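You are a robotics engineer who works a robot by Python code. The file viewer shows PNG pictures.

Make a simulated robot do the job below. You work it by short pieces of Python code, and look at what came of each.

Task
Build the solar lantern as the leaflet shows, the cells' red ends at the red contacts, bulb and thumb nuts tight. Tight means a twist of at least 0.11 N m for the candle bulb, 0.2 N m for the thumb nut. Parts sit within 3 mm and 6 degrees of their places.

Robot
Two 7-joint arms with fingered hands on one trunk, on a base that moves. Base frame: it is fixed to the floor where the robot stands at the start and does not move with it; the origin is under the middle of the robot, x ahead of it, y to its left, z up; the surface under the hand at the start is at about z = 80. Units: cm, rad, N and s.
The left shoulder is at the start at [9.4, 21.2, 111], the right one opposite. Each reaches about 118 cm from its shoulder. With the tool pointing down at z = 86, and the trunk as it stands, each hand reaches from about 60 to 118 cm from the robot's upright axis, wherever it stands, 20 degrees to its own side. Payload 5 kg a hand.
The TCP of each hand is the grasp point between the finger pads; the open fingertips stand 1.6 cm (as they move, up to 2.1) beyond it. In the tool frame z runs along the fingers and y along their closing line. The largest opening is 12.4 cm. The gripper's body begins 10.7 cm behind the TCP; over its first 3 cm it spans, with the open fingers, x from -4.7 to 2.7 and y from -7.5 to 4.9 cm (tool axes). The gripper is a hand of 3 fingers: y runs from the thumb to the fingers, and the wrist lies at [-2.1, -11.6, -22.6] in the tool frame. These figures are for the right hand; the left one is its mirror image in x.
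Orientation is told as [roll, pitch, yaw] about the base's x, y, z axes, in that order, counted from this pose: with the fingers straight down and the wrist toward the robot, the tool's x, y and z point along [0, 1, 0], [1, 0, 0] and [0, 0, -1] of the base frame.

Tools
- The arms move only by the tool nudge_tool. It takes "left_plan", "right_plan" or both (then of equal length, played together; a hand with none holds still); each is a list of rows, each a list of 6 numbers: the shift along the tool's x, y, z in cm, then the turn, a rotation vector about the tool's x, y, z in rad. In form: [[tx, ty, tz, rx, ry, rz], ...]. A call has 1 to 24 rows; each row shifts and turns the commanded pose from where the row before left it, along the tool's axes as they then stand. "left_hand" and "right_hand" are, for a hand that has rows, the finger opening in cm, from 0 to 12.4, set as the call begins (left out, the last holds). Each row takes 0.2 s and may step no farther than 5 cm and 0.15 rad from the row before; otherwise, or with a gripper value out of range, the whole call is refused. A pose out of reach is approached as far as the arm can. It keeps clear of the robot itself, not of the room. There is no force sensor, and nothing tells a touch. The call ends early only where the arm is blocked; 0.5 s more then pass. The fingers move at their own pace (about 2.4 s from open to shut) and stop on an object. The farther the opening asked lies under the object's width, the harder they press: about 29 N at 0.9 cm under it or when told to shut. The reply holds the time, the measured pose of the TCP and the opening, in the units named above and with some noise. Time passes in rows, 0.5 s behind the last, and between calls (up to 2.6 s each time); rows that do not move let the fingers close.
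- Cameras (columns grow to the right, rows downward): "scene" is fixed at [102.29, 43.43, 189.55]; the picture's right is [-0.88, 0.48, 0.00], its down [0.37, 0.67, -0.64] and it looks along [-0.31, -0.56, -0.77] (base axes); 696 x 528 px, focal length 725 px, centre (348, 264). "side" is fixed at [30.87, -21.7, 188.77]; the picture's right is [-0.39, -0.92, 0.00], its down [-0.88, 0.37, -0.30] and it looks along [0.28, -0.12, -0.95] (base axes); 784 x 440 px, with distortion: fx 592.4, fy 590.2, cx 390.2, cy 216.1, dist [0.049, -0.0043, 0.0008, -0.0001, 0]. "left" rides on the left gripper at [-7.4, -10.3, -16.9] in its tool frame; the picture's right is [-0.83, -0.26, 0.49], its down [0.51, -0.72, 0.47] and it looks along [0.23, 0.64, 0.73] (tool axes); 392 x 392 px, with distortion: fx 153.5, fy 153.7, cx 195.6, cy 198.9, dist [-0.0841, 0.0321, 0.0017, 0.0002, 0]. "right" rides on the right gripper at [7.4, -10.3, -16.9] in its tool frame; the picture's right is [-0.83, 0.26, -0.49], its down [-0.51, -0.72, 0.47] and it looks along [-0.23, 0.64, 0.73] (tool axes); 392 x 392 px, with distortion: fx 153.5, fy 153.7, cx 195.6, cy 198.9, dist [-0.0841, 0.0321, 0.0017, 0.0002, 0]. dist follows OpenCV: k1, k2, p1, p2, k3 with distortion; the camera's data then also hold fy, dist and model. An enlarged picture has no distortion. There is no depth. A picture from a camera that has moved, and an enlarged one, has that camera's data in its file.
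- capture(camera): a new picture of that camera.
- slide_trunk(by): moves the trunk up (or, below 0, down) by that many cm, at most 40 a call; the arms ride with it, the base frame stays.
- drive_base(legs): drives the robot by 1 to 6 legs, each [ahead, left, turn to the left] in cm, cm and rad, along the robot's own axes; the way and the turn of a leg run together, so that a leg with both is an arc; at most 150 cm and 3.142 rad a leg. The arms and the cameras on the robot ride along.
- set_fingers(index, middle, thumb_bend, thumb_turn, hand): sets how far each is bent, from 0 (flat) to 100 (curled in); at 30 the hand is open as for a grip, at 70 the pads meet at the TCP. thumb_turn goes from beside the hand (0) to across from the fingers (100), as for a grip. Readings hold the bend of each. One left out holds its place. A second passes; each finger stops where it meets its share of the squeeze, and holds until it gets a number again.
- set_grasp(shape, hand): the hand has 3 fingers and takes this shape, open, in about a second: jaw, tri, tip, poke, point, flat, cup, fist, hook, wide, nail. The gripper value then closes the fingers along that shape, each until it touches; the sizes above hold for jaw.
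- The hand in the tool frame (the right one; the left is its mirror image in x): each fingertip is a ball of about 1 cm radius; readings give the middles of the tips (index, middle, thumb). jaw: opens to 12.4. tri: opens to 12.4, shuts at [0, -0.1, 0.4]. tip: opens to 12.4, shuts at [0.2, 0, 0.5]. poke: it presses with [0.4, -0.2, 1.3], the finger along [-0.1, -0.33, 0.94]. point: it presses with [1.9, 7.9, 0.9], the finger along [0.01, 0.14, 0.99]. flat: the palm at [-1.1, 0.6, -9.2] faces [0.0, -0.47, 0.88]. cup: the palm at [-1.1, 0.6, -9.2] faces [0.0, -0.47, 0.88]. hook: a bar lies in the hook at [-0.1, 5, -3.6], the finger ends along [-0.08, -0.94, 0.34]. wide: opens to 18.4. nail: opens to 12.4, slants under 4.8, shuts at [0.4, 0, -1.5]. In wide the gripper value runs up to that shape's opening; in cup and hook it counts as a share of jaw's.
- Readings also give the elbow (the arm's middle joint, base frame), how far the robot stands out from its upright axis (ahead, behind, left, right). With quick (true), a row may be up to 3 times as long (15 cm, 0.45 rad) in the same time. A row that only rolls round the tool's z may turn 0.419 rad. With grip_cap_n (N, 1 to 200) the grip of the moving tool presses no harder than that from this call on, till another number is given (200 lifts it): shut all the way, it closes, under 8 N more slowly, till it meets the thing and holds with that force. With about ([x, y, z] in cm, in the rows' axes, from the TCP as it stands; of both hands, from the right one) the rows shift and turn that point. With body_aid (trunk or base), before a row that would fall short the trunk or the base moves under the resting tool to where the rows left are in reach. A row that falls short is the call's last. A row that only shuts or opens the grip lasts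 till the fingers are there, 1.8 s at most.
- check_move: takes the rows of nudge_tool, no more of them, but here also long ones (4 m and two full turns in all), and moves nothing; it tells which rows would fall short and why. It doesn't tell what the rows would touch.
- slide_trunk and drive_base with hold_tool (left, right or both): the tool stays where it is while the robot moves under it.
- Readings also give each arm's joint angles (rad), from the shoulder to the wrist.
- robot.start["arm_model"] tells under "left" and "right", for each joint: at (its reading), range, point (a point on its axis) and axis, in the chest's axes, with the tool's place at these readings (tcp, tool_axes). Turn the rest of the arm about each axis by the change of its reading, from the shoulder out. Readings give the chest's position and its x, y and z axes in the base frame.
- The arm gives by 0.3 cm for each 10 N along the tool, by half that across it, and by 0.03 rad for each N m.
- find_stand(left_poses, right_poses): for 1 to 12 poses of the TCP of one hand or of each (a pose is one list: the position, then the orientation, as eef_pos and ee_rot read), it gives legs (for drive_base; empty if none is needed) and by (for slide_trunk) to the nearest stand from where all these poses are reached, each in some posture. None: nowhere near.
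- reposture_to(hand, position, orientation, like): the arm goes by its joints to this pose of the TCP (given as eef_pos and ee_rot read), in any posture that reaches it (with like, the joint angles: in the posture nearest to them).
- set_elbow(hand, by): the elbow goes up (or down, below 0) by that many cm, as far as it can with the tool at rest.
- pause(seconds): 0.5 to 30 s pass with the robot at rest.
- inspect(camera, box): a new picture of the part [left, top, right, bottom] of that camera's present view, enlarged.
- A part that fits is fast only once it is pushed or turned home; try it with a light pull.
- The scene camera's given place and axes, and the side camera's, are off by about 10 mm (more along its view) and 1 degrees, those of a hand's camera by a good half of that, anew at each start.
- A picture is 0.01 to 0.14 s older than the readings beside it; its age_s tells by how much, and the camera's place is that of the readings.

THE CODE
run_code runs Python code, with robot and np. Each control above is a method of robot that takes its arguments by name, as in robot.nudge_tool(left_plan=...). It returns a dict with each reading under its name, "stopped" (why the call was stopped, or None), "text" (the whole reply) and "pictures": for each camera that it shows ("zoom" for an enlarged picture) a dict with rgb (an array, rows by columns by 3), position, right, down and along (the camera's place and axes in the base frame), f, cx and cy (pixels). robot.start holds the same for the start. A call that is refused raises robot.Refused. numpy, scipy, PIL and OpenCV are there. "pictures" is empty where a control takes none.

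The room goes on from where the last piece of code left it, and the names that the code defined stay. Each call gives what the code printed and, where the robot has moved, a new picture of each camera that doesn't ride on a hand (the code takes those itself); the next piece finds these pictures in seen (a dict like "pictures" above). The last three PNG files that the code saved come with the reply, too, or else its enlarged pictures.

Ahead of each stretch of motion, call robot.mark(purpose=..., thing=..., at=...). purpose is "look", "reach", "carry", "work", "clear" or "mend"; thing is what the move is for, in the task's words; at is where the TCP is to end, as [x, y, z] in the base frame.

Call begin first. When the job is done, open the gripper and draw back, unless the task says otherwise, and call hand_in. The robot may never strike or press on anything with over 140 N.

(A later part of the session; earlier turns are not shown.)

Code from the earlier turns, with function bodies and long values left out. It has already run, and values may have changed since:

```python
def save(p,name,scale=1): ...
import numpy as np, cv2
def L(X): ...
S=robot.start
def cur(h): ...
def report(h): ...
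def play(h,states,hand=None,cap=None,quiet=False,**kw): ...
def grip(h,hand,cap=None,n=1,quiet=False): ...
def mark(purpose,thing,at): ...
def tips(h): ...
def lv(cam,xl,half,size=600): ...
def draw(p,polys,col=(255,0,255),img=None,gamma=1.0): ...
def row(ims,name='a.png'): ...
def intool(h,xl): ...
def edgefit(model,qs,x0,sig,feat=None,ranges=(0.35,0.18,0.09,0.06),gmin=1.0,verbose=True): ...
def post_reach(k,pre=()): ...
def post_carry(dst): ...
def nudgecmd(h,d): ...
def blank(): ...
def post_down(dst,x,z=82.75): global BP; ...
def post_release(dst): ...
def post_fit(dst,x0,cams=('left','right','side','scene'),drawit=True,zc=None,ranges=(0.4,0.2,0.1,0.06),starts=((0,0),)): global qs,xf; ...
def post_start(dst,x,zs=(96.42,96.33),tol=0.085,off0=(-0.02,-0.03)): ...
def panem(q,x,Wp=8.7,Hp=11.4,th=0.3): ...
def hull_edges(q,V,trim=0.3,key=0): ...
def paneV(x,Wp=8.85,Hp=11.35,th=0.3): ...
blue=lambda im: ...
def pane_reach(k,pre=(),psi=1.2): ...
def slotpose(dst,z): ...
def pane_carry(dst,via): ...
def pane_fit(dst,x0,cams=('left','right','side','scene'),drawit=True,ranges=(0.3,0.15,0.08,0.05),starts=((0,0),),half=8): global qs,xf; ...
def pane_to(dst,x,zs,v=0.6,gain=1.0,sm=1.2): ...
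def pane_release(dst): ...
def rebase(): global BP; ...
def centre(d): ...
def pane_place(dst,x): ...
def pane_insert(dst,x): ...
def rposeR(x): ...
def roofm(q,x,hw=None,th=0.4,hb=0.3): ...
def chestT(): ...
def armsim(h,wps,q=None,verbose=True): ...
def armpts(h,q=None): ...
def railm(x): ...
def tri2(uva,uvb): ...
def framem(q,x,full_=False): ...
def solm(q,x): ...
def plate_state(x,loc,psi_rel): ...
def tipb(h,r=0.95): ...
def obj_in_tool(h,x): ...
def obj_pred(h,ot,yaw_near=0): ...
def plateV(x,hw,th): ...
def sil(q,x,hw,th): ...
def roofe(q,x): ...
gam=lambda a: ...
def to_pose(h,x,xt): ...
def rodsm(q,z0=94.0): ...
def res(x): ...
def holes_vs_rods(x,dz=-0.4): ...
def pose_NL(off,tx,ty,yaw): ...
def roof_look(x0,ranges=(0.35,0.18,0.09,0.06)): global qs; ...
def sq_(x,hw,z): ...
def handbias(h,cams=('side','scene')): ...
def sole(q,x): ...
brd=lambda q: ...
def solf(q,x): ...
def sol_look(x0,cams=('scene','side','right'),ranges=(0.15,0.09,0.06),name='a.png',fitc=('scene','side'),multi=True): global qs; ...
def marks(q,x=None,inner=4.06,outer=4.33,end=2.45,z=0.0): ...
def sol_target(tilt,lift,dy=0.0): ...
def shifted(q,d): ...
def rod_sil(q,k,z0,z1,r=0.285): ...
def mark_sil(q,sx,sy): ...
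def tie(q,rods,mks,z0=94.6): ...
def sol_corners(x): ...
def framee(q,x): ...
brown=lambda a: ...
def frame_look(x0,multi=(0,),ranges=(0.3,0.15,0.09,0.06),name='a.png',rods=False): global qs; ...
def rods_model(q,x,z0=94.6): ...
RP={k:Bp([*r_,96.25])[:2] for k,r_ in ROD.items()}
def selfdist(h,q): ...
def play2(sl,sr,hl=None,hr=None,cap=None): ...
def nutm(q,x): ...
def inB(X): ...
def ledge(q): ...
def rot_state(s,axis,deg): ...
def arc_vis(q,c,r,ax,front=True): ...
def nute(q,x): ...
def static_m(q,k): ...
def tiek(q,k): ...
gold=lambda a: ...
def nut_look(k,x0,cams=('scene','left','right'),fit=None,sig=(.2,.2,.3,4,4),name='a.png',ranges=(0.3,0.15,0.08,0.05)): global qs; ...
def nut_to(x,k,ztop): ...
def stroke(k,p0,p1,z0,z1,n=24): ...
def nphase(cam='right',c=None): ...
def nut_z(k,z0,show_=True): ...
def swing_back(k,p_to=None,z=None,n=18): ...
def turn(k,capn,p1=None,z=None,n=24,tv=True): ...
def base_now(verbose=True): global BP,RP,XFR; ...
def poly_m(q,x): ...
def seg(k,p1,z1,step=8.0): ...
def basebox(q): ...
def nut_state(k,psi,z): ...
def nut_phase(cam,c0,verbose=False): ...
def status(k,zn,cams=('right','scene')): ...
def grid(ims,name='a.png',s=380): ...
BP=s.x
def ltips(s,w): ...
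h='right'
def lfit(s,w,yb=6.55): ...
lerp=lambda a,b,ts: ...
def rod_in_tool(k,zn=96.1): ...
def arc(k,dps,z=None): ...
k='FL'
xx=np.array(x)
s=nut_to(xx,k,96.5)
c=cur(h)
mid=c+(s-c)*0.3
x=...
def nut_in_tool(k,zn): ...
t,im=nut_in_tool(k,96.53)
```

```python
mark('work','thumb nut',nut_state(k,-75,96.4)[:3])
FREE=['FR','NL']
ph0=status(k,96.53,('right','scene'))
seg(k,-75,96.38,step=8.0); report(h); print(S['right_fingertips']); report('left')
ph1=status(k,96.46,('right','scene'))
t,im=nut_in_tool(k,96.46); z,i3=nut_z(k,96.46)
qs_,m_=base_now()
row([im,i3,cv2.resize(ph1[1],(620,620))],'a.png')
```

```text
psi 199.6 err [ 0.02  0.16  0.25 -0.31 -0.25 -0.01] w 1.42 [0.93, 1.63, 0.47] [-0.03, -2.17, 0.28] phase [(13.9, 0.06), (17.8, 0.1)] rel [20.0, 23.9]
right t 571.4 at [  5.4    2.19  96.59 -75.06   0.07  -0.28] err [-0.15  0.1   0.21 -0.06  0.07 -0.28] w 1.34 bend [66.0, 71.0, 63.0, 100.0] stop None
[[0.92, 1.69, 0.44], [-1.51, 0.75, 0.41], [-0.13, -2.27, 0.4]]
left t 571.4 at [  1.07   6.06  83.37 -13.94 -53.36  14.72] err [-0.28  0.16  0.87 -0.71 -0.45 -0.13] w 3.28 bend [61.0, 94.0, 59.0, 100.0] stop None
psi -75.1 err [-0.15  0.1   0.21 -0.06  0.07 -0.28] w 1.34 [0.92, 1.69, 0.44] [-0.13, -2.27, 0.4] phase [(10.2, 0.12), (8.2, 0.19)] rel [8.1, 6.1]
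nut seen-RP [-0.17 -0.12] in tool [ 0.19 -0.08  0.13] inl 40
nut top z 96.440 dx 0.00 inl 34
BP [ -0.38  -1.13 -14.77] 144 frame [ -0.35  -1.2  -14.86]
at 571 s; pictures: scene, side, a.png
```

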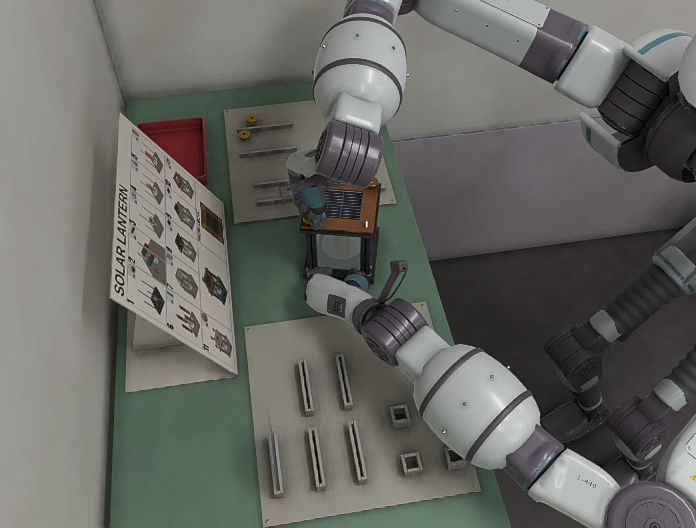

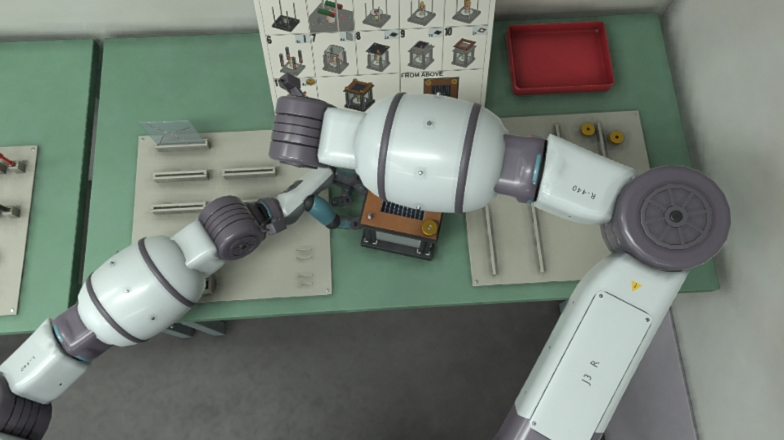

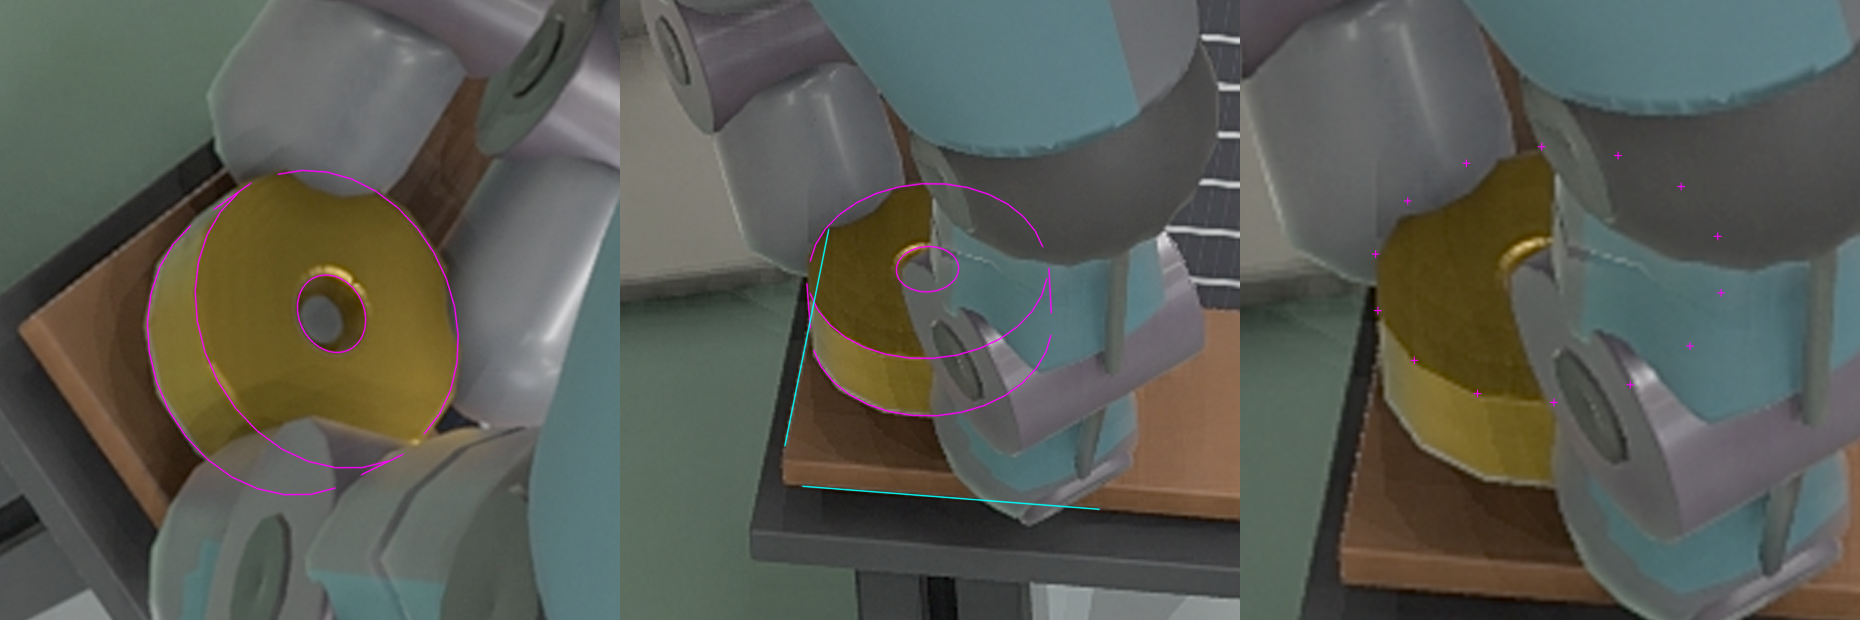

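```python
NTIP=np.array([-0.12,-0.08]); ERR=np.array([-0.1,0.12]); P0=200; P1=-75
def cyc(k,z_est,p1=None,zc=None,p0=None):
    p1=P1 if p1 is None else p1; p0=P0 if p0 is None else p0
    zc=max(96.22,z_est-0.12) if zc is None else zc
    swing_back(k,p0,zc+0.08)
    z,i0=nut_z(k,z_est); pha=status(k,z,('right','scene'))
    grip(h,0,cap=7,quiet=True); print('  grip',S['right_fingertips'])
    seg(k,p1,zc,step=8.0); print('  end ',S['right_fingertips'])
    phb=status(k,z-0.07,('right','scene')); t,im=nut_in_tool(k,z-0.07)
    base_now()
    return z,[i0,im,cv2.resize(phb[1],(620,620))]
z,ims=cyc(k,96.45); row(ims,'a.png')
```

```text
right t 576.9 at [  5.58   2.32  96.5  199.53   0.1    0.04] err [-0.02  0.15  0.09 -0.47  0.1   0.04] w 3.96 bend [58.0, 58.0, 57.0, 100.0] stop None
nut top z 96.424 dx 0.00 inl 57
psi 199.5 err [-0.02  0.15  0.09 -0.47  0.1   0.04] w 3.96 [0.87, 2.83, 0.45] [0.0, -3.0, 0.32] phase [(8.4, 0.12), (7.7, 0.12)] rel [14.6, 13.9]
  grip [[0.89, 1.62, 0.53], [-1.58, 1.3, 0.42], [-0.02, -2.19, 0.33]]
  end  [[0.8, 1.63, 0.38], [-1.5, 1.46, 0.45], [0.0, -2.21, 0.28]]
psi -75.3 err [-0.14  0.19  0.2  -0.3  -0.25 -0.56] w 1.75 [0.8, 1.63, 0.38] [0.0, -2.21, 0.28] phase [(14.4, 0.17), (12.1, 0.2)] rel [12.6, 10.2]
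nut seen-RP [-0.2  -0.12] in tool [-0.27 -0.03  0.17] inl 36
BP [ -0.38  -1.13 -14.77] 142 frame [ -0.35  -1.2  -14.86]
at 587 s; pictures: scene, side, a.png
```

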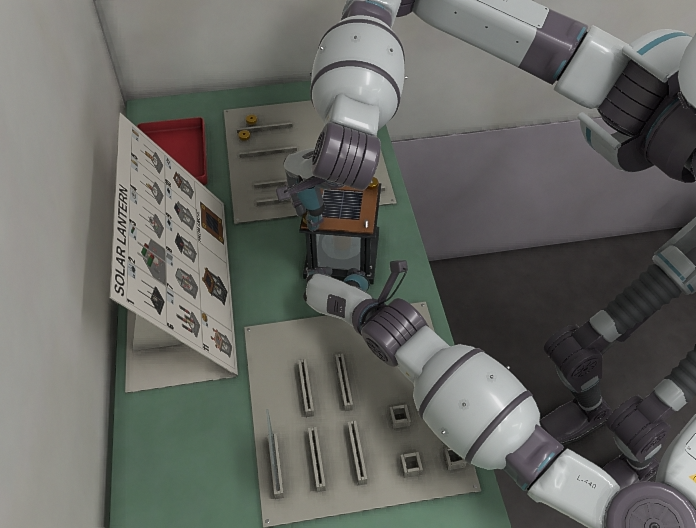

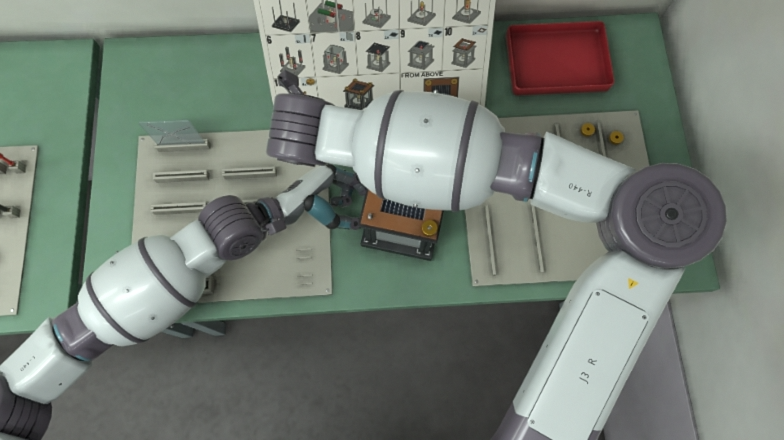

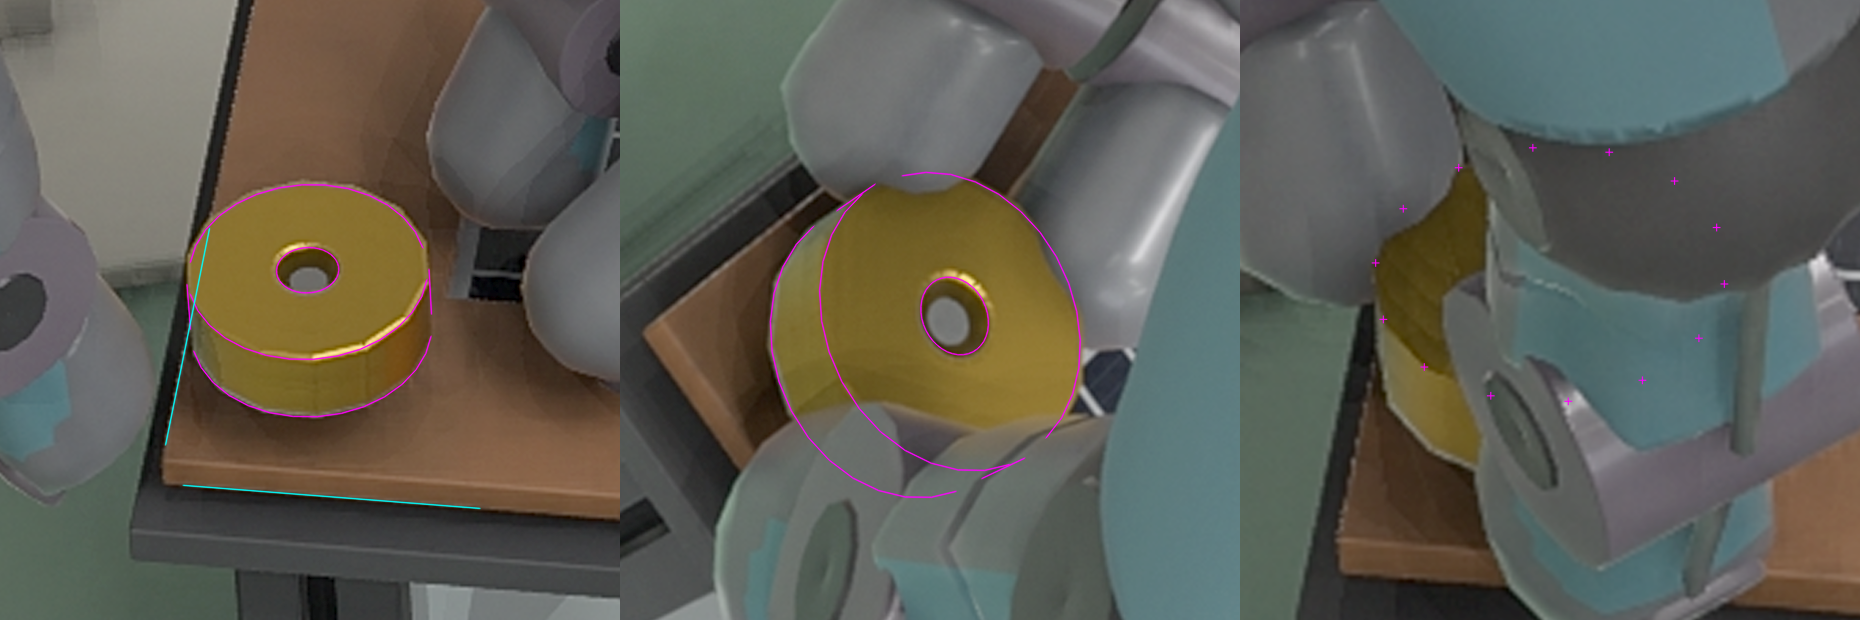

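```python
z1,a=cyc(k,96.35)
assert abs(BP[2]+14.8)<1.5
z2,b=cyc(k,z1-0.076)
row([a[0],b[0],b[1]],'a.png')
```

```text
right t 592.4 at [  5.44   2.37  96.59 199.76  -0.28   0.17] err [-0.17  0.2   0.28 -0.24 -0.28  0.17] w 3.97 bend [59.0, 58.0, 57.0, 100.0] stop None
nut top z 96.356 dx -0.00 inl 57
psi 199.8 err [-0.17  0.2   0.28 -0.24 -0.28  0.17] w 3.97 [0.79, 2.74, 0.41] [0.2, -3.01, 0.35] phase [(13.5, 0.1), (13.2, 0.14)] rel [19.4, 19.1]
  grip [[0.7, 1.57, 0.48], [-1.55, 1.3, 0.36], [-0.01, -2.29, 0.28]]
  end  [[0.8, 1.32, 0.61], [-1.5, 1.16, 0.55], [-0.06, -2.28, 0.34]]
psi -75.9 err [ 0.08  0.15  0.38 -0.88 -0.26 -0.42] w 1.1 [0.8, 1.32, 0.61] [-0.06, -2.28, 0.34] phase [(7.4, 0.16), (8.0, 0.19)] rel [6.2, 6.7]
nut seen-RP [-0.07 -0.15] in tool [-0.35 -0.06  0.32] inl 34
BP [ -0.34  -1.12 -14.77] 154 frame [ -0.31  -1.19 -14.84]
right t 609.0 at [  5.59   2.3   96.62 199.83  -0.02   0.26] err [-0.05  0.13  0.32 -0.17 -0.02  0.26] w 3.79 bend [57.0, 58.0, 58.0, 100.0] stop None
nut top z 96.281 dx 0.00 inl 57
psi 199.8 err [-0.05  0.13  0.32 -0.17 -0.02  0.26] w 3.79 [0.82, 2.89, 0.55] [0.02, -2.97, 0.36] phase [(6.5, 0.14), (6.3, 0.1)] rel [12.3, 12.2]
  grip [[0.86, 1.7, 0.53], [-1.53, 1.36, 0.41], [-0.03, -2.3, 0.35]]
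  end  [[0.79, 1.44, 0.53], [-1.57, 1.48, 0.29], [0.03, -2.14, 0.4]]
psi -75.7 err [-0.03  0.17  0.46 -0.67 -0.04 -0.3 ] w 1.57 [0.79, 1.44, 0.53] [0.03, -2.14, 0.4] phase [(19.6, 0.14), (19.0, 0.11)] rel [18.1, 17.5]
nut seen-RP [-0.14 -0.24] in tool [-0.34  0.06  0.47] inl 33
BP [ -0.3   -1.1  -14.45] 147 frame [ -0.27  -1.16 -14.52]
at 618 s; pictures: scene, side, a.png
```

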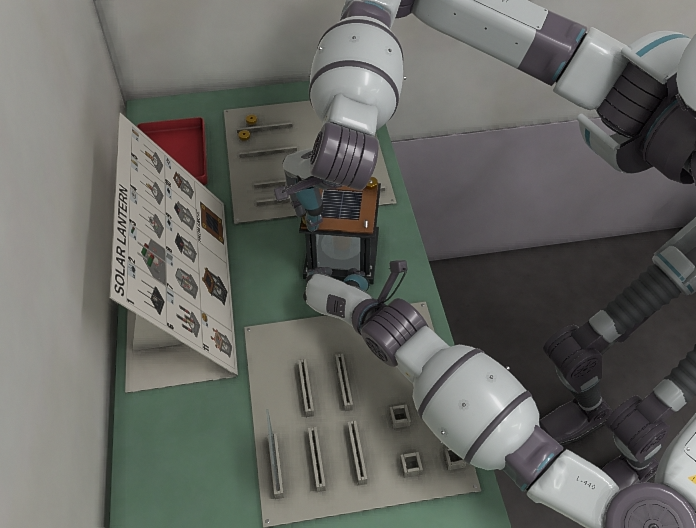

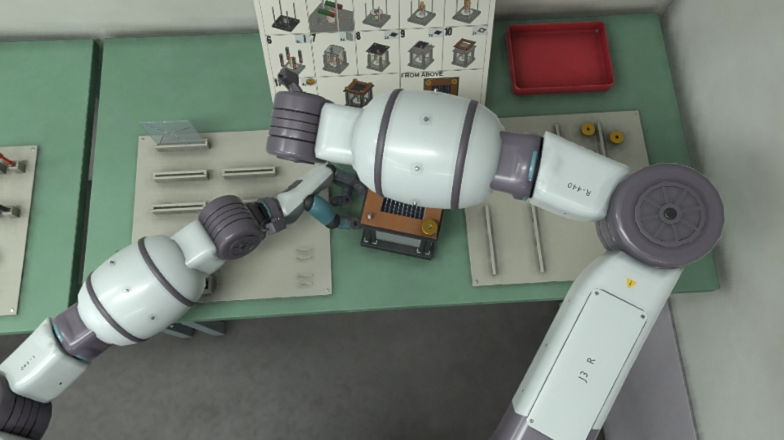

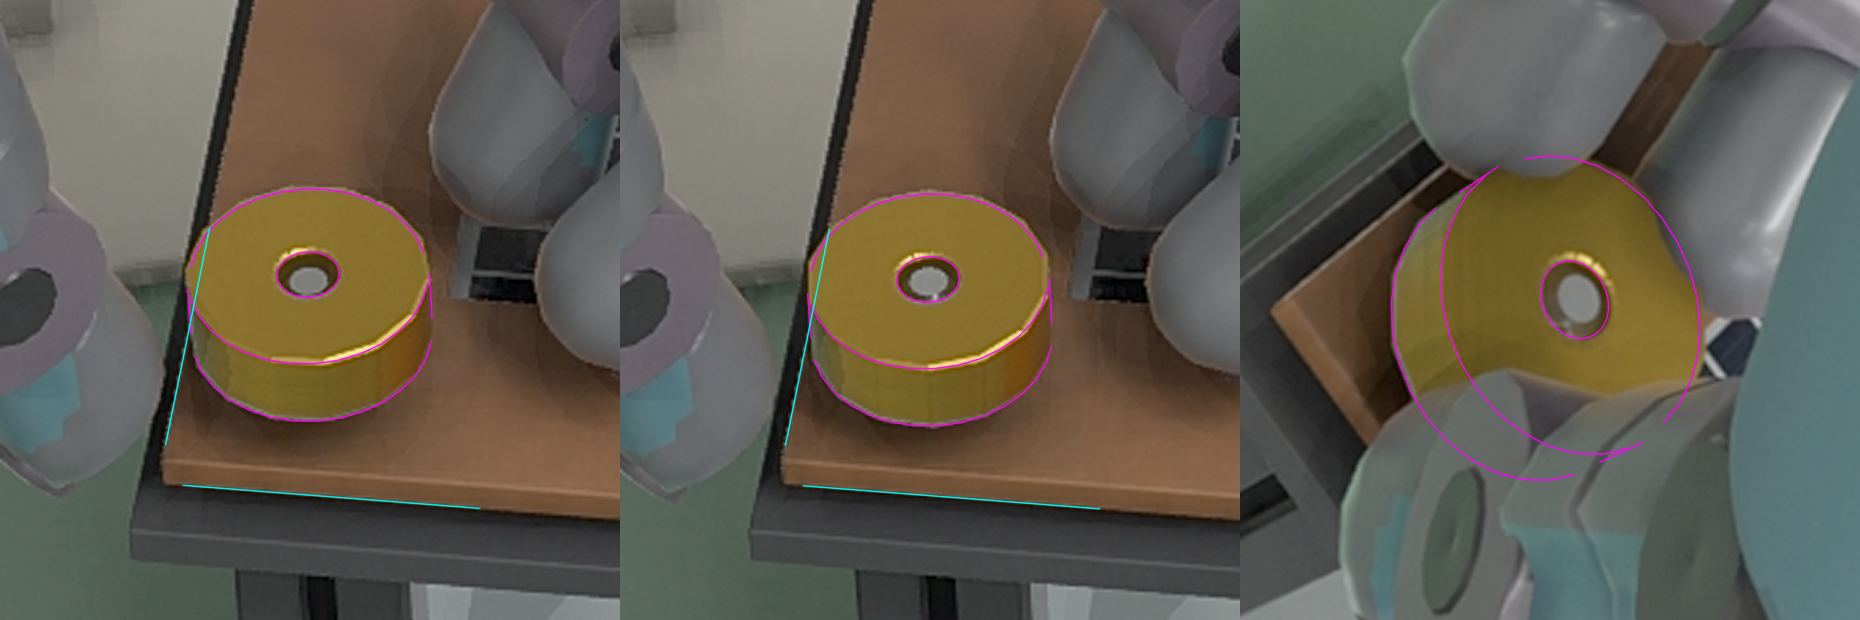

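```python
z3,a=cyc(k,96.205,zc=96.05)
row(a,'a.png')
```

```text
right t 623.9 at [  5.73   2.36  96.41 199.68  -0.14   0.1 ] err [ 0.06  0.13  0.28 -0.32 -0.14  0.1 ] w 3.85 bend [58.0, 58.0, 57.0, 100.0] stop None
nut top z 96.195 dx 0.01 inl 57
psi 199.7 err [ 0.06  0.13  0.28 -0.32 -0.14  0.1 ] w 3.85 [0.77, 2.76, 0.54] [-0.03, -3.07, 0.35] phase [(20.0, 0.09), (18.1, 0.08)] rel [0.3, 24.2]
  grip [[0.81, 1.82, 0.46], [-1.68, 1.45, 0.52], [-0.03, -2.07, 0.36]]
  end  [[0.84, 1.65, 0.39], [-1.65, 1.37, 0.4], [-0.04, -2.09, 0.43]]
psi -75.5 err [-0.09  0.29  0.45 -0.51 -0.03 -0.3 ] w 1.58 [0.84, 1.65, 0.39] [-0.04, -2.09, 0.43] phase [(9.8, 0.15), (9.1, 0.19)] rel [8.1, 7.5]
nut seen-RP [-0.15 -0.05] in tool [-0.28  0.01  0.38] inl 38
BP [ -0.26  -1.08 -13.86] 138 frame [ -0.23  -1.14 -13.91]
at 634 s; pictures: scene, side, a.png
```

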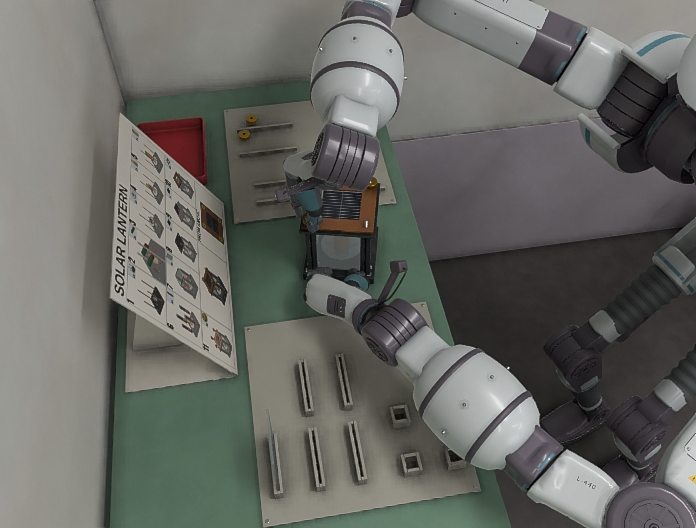

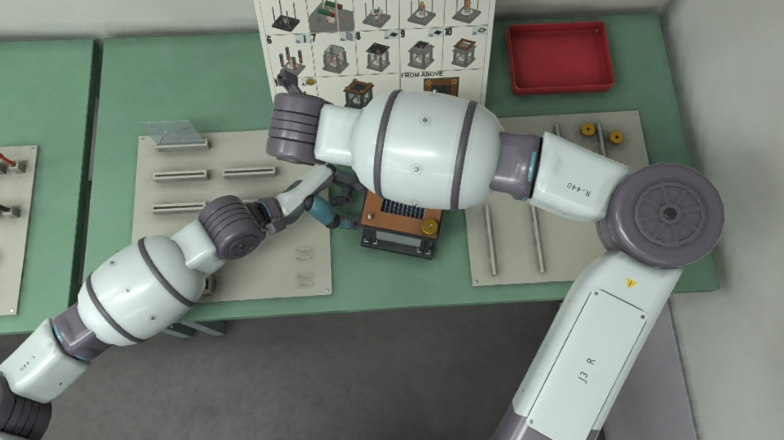

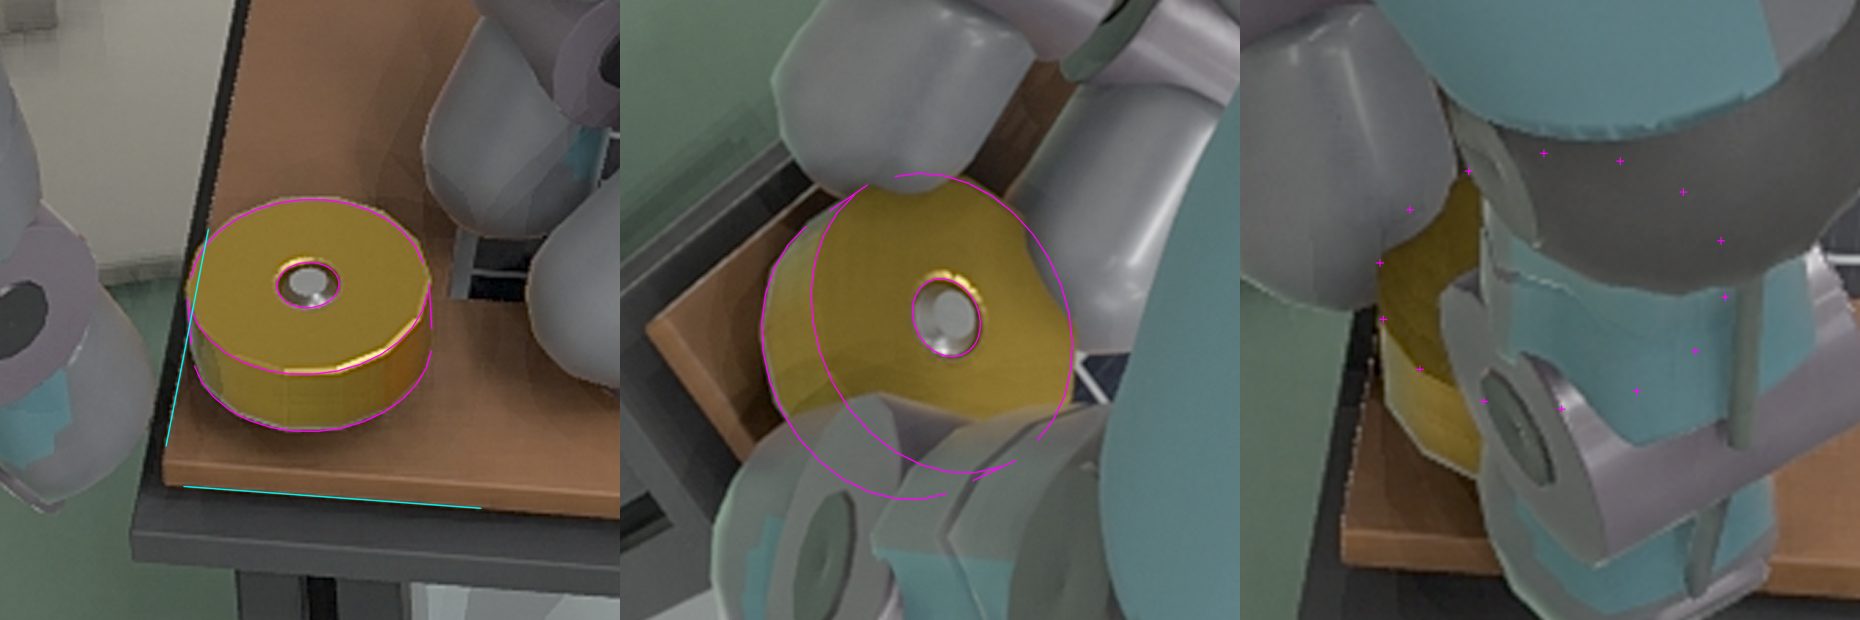

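```python
swing_back(k,200,96.1)
z,i0=nut_z(k,96.12); pha=status(k,z,('right','scene'))
grip(h,0,cap=7,quiet=True); print('  grip',S['right_fingertips'])
A=(z-96.085)*3600; print('left',A)
p=200-max(38.6,min(A-20,141.4))
seg(k,p,96.02); b=status(k,96.1,('right','scene','side')); print(S['right_fingertips'])
t,im=nut_in_tool(k,96.1)
row([i0,im]+[cv2.resize(b[2],(620,620))],'a.png')
```

```text
right t 639.2 at [  5.61   2.6   96.6  199.27  -0.04  -0.11] err [-0.06  0.28  0.5  -0.73 -0.04 -0.11] w 3.81 bend [58.0, 58.0, 58.0, 100.0] stop None
nut top z 96.128 dx 0.00 inl 57
psi 199.3 err [-0.06  0.28  0.5  -0.73 -0.04 -0.11] w 3.81 [0.91, 2.74, 0.47] [-0.02, -3.01, 0.44] phase [(8.6, 0.11), (8.8, 0.14)] rel [15.0, 15.2]
  grip [[0.88, 1.77, 0.58], [-1.63, 1.25, 0.52], [-0.02, -2.37, 0.45]]
left 154.944402037205
psi 64.6 err [ 0.    0.18  0.64 -0.46  0.2   0.14] w 1.57 [0.82, 1.58, 0.48] [-0.02, -2.36, 0.31] phase [(13.5, 0.11), (12.3, 0.14), (13.0, 0.11)] rel [0.3, 24.9, 25.5]
[[0.82, 1.58, 0.48], [-1.63, 1.28, 0.53], [-0.02, -2.36, 0.31]]
nut seen-RP [0.09 0.14] in tool [-0.23 -0.07  0.55] inl 35
at 645 s; pictures: scene, side, a.png
```

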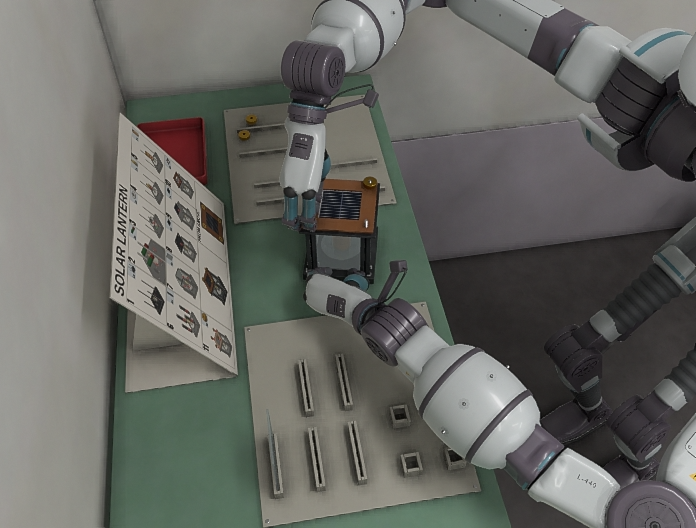

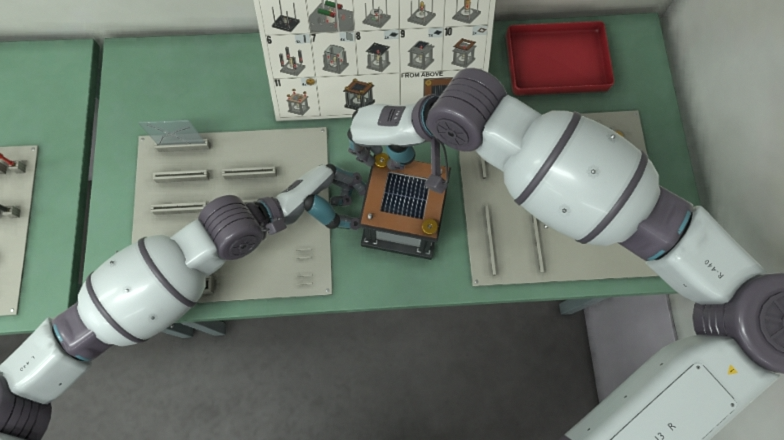

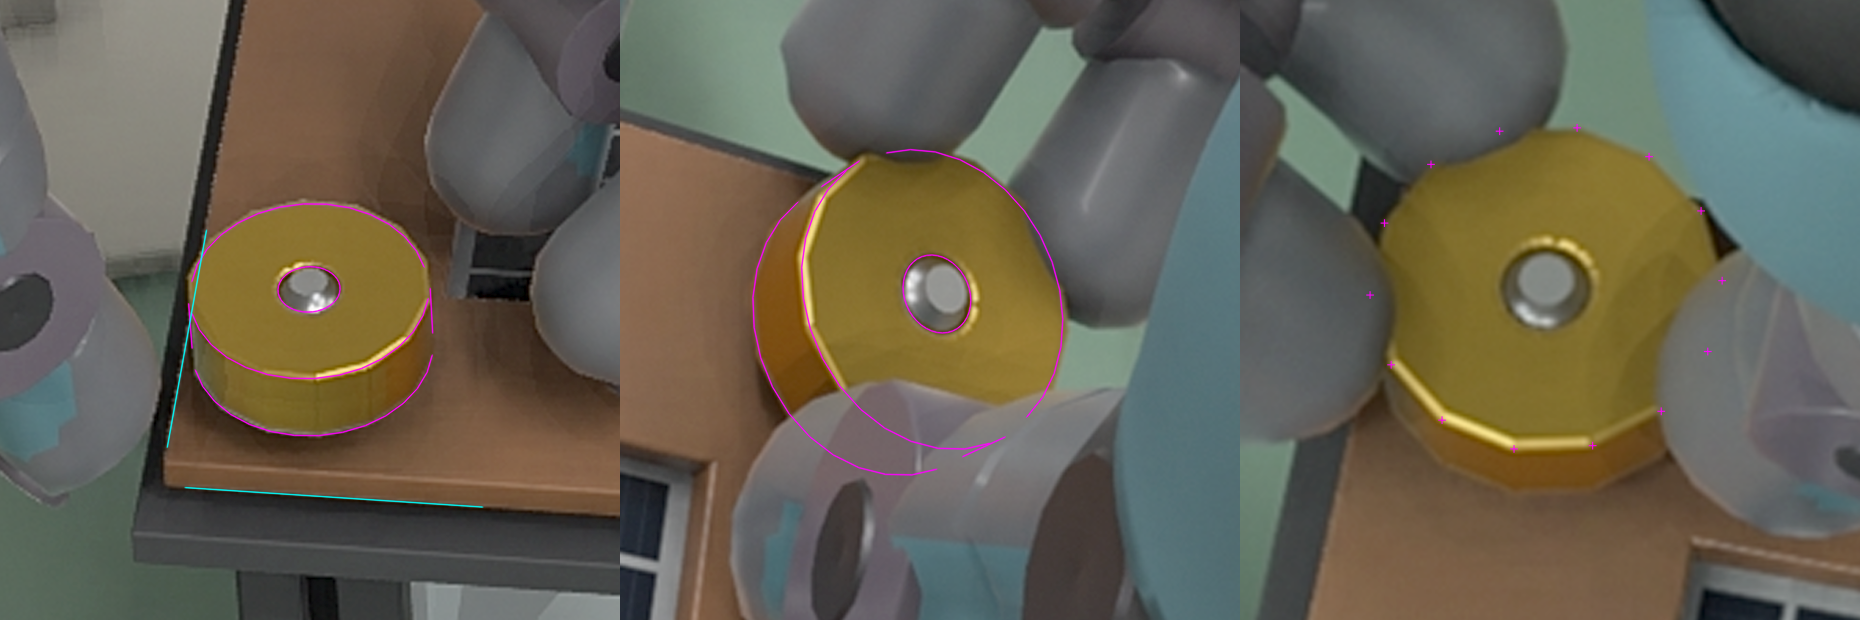

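```python
print('elbow L',L(np.array(S['right_elbow'])).round(1), S['right_joint angles'] if 'right_joint angles' in S else '')
print(S['text'][-420:])
ims=[]
for cam in('scene','left','side'):
    q=lv(cam,[*RP[k],96.2],4,620); ims.append(draw(q,tipb(h,0.95)(q)+nute(q,[*RP[k],96.1,0,0]),gamma=0.7))
row(ims,'a.png'); print(tips(h))
```

```text
elbow L [-25.7 -42.5 115.3] [2.587, 1.372, -1.859, 1.974, 1.817, -1.007, -0.206]
right_joint angles: [2.587, 1.372, -1.859, 1.974, 1.817, -1.007, -0.206]
right_elbow: [21.46, -67.49, 115.22]
right joints allow a turn about the tool's z of: [2.967, -2.967]
trunk travel left (down, up): [-30.0, 26.3]
robot x, y, heading: [0.04, 0.28, 0.003]
stands out: [74.0, 29.4, 40.7, 75.6]
chest position: [7.57, -0.02, 112.37]
chest axes: [[0.821, -0.0002, -0.5709], [0.0, 1.0, -0.0003], [0.5709, 0.0003, 0.821]]
[[ 5.638  4.657 96.181]
 [ 7.722  3.335 96.122]
 [ 4.707  0.737 96.34 ]]
at 645 s; pictures: a.png
```

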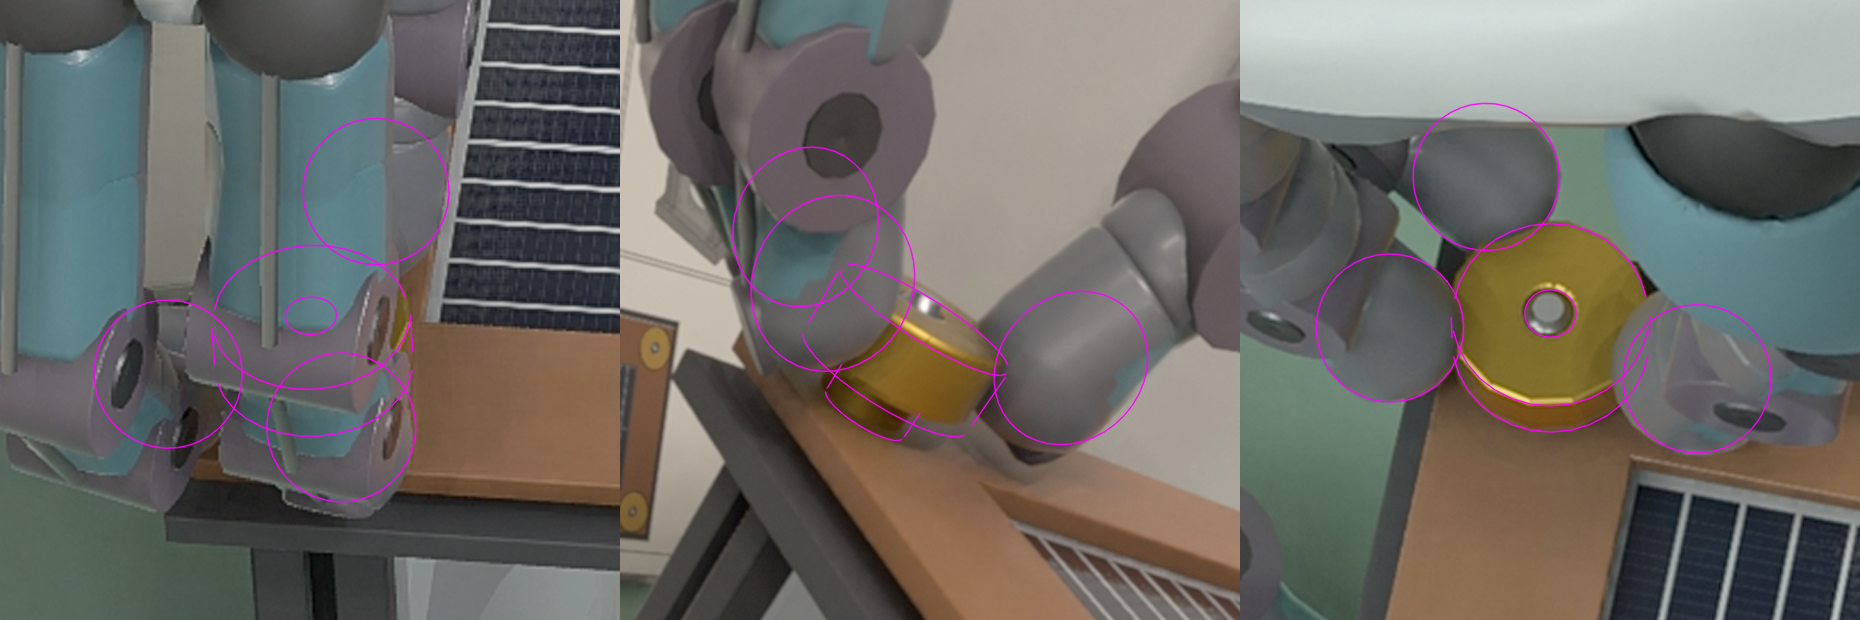

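```python
seg(k,cur(h)[3]-38.6,95.98); b=status(k,96.1,('right','scene','side')); print(S['right_fingertips'])
t,im=nut_in_tool(k,96.1)
row([cv2.resize(i,(620,620)) for i in b],'a.png')
```

```text
psi 26.1 err [-0.05  0.12  0.53 -0.39  0.32  0.14] w 1.49 [0.91, 1.4, 0.52] [0.01, -2.3, 0.42] phase [(3.4, 0.11), (3.8, 0.12), (1.2, 0.11)] rel [3.0, 3.5, 0.9]
[[0.91, 1.4, 0.52], [-1.46, 1.17, 0.5], [0.01, -2.3, 0.42]]
nut seen-RP [ 0.01 -0.  ] in tool [-0.13 -0.11  0.41] inl 39
at 647 s; pictures: scene, side, a.png
```

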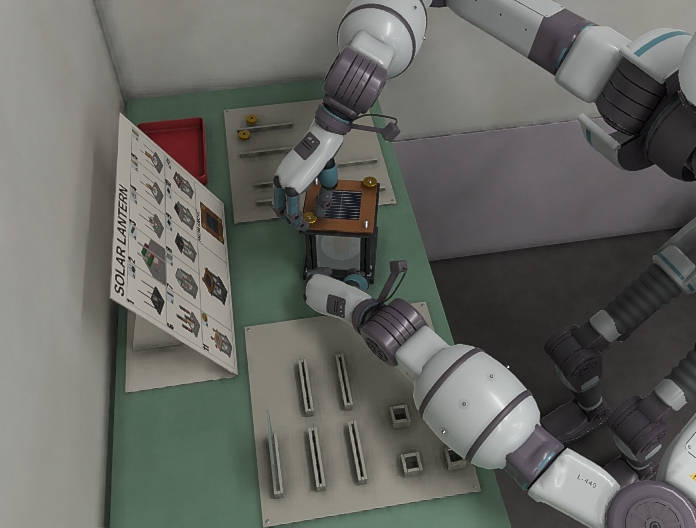

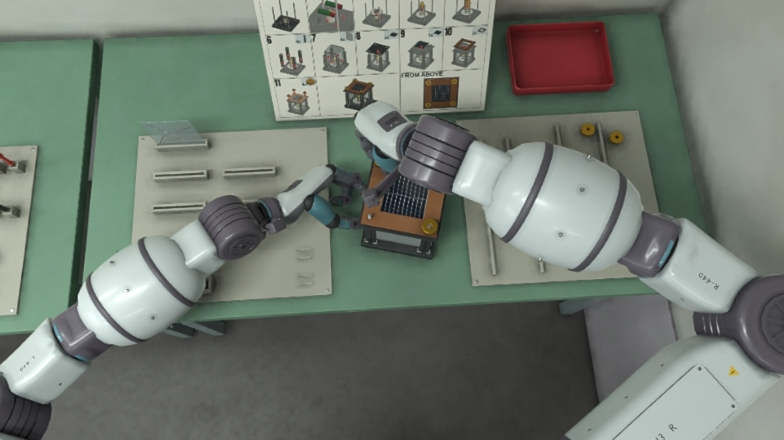

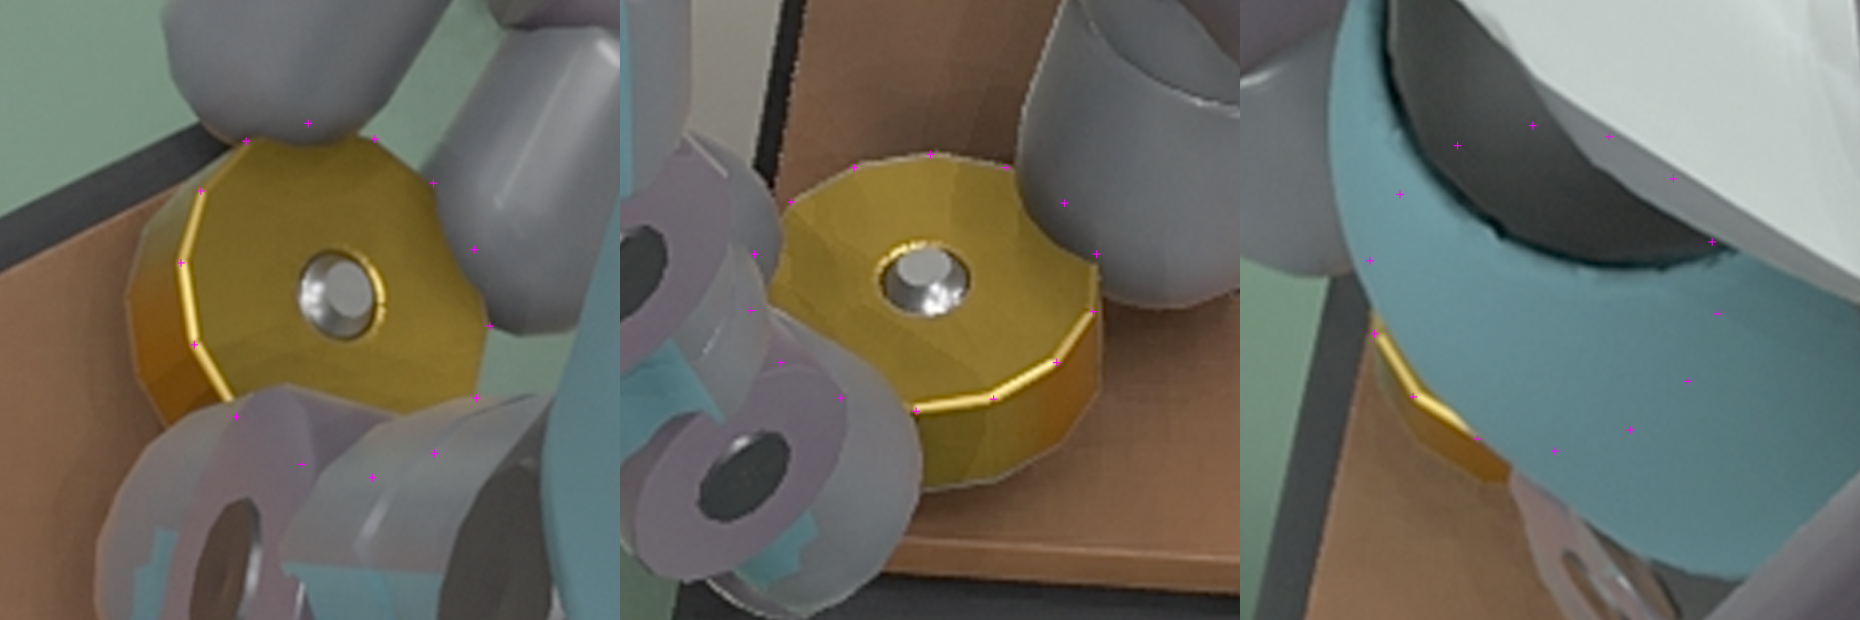

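```python
seg(k,cur(h)[3]-38.6,95.98); b=status(k,96.1,('right','scene')); print(S['right_fingertips'])
t,im=nut_in_tool(k,96.1); base_now()
row([cv2.resize(i,(620,620)) for i in b]+[im],'a.png')
```

```text
psi -12.6 err [-0.05  0.17  0.58 -0.49 -0.24 -0.1 ] w 1.48 [0.91, 1.4, 0.52] [-0.2, -2.26, 0.36] phase [(2.1, 0.05), (4.6, 0.1)] rel [14.7, 17.2]
[[0.91, 1.4, 0.52], [-1.59, 1.34, 0.54], [-0.2, -2.26, 0.36]]
nut seen-RP [0.08 0.02] in tool [-0.09 -0.1   0.46] inl 36
BP [ -0.2   -1.03 -13.58] 161 frame [ -0.16  -1.07 -13.56]
at 649 s; pictures: scene, side, a.png
```

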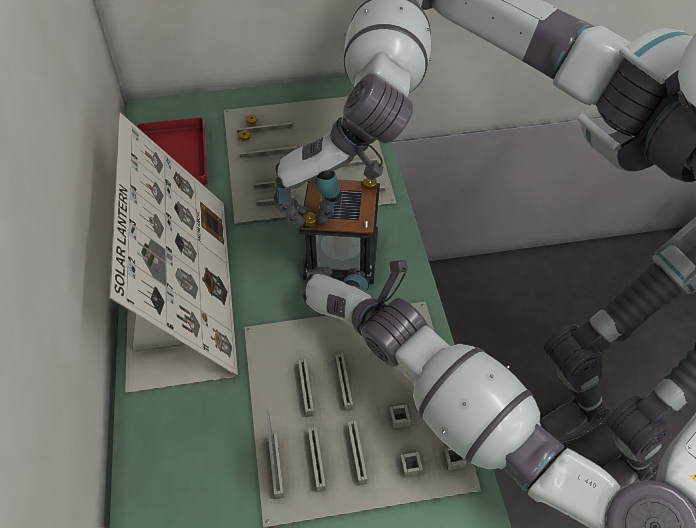

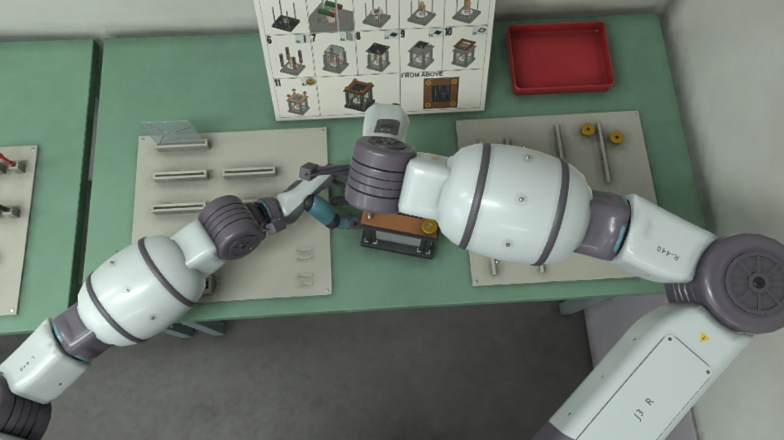

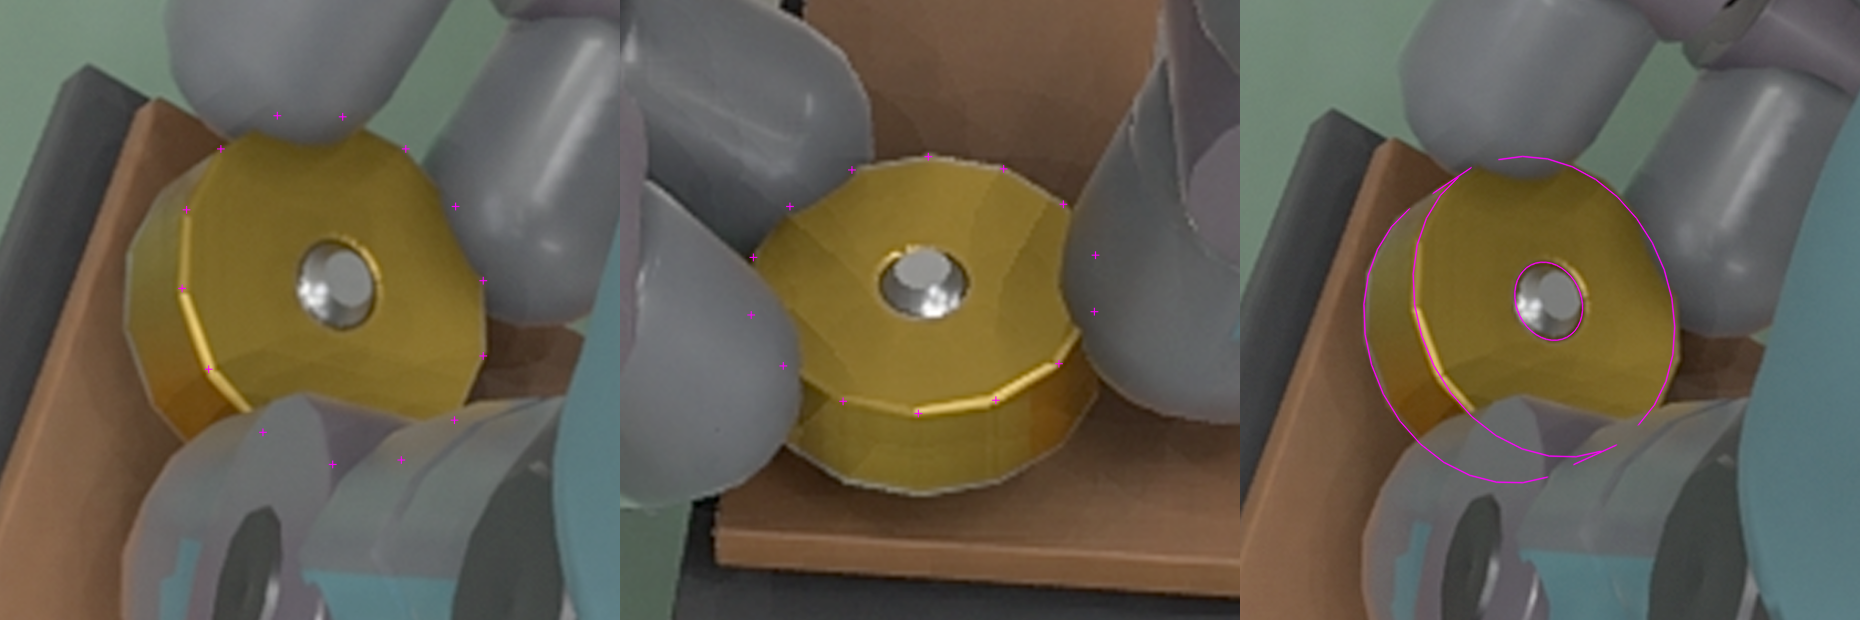

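```python
c=cur(h)
play(h,[c]*3,hand=0,cap=18,quiet=True); print(S['right_fingertips'])
b=status(k,96.1,('right','scene')); t,im=nut_in_tool(k,96.1)
q=lv('left',[*RP[k],96.0],3.5,620); i3=draw(q,tipb(h,0.95)(q)+nute(q,[*RP[k],96.1,0,0]),gamma=0.7)
row([cv2.resize(b[1],(620,620)),im,i3],'a.png')
```

```text
[[0.91, 1.4, 0.52], [-1.54, 1.12, 0.42], [-0.18, -2.22, 0.31]]
psi -12.6 err [-0.08  0.15  0.57 -0.49 -0.28 -0.11] w 1.35 [0.91, 1.4, 0.52] [-0.18, -2.22, 0.31] phase [(0.9, 0.09), (2.7, 0.06)] rel [13.5, 15.4]
nut seen-RP [ 0.06 -0.  ] in tool [-0.01 -0.06  0.45] inl 35
at 649 s; pictures: scene, side, a.png
```

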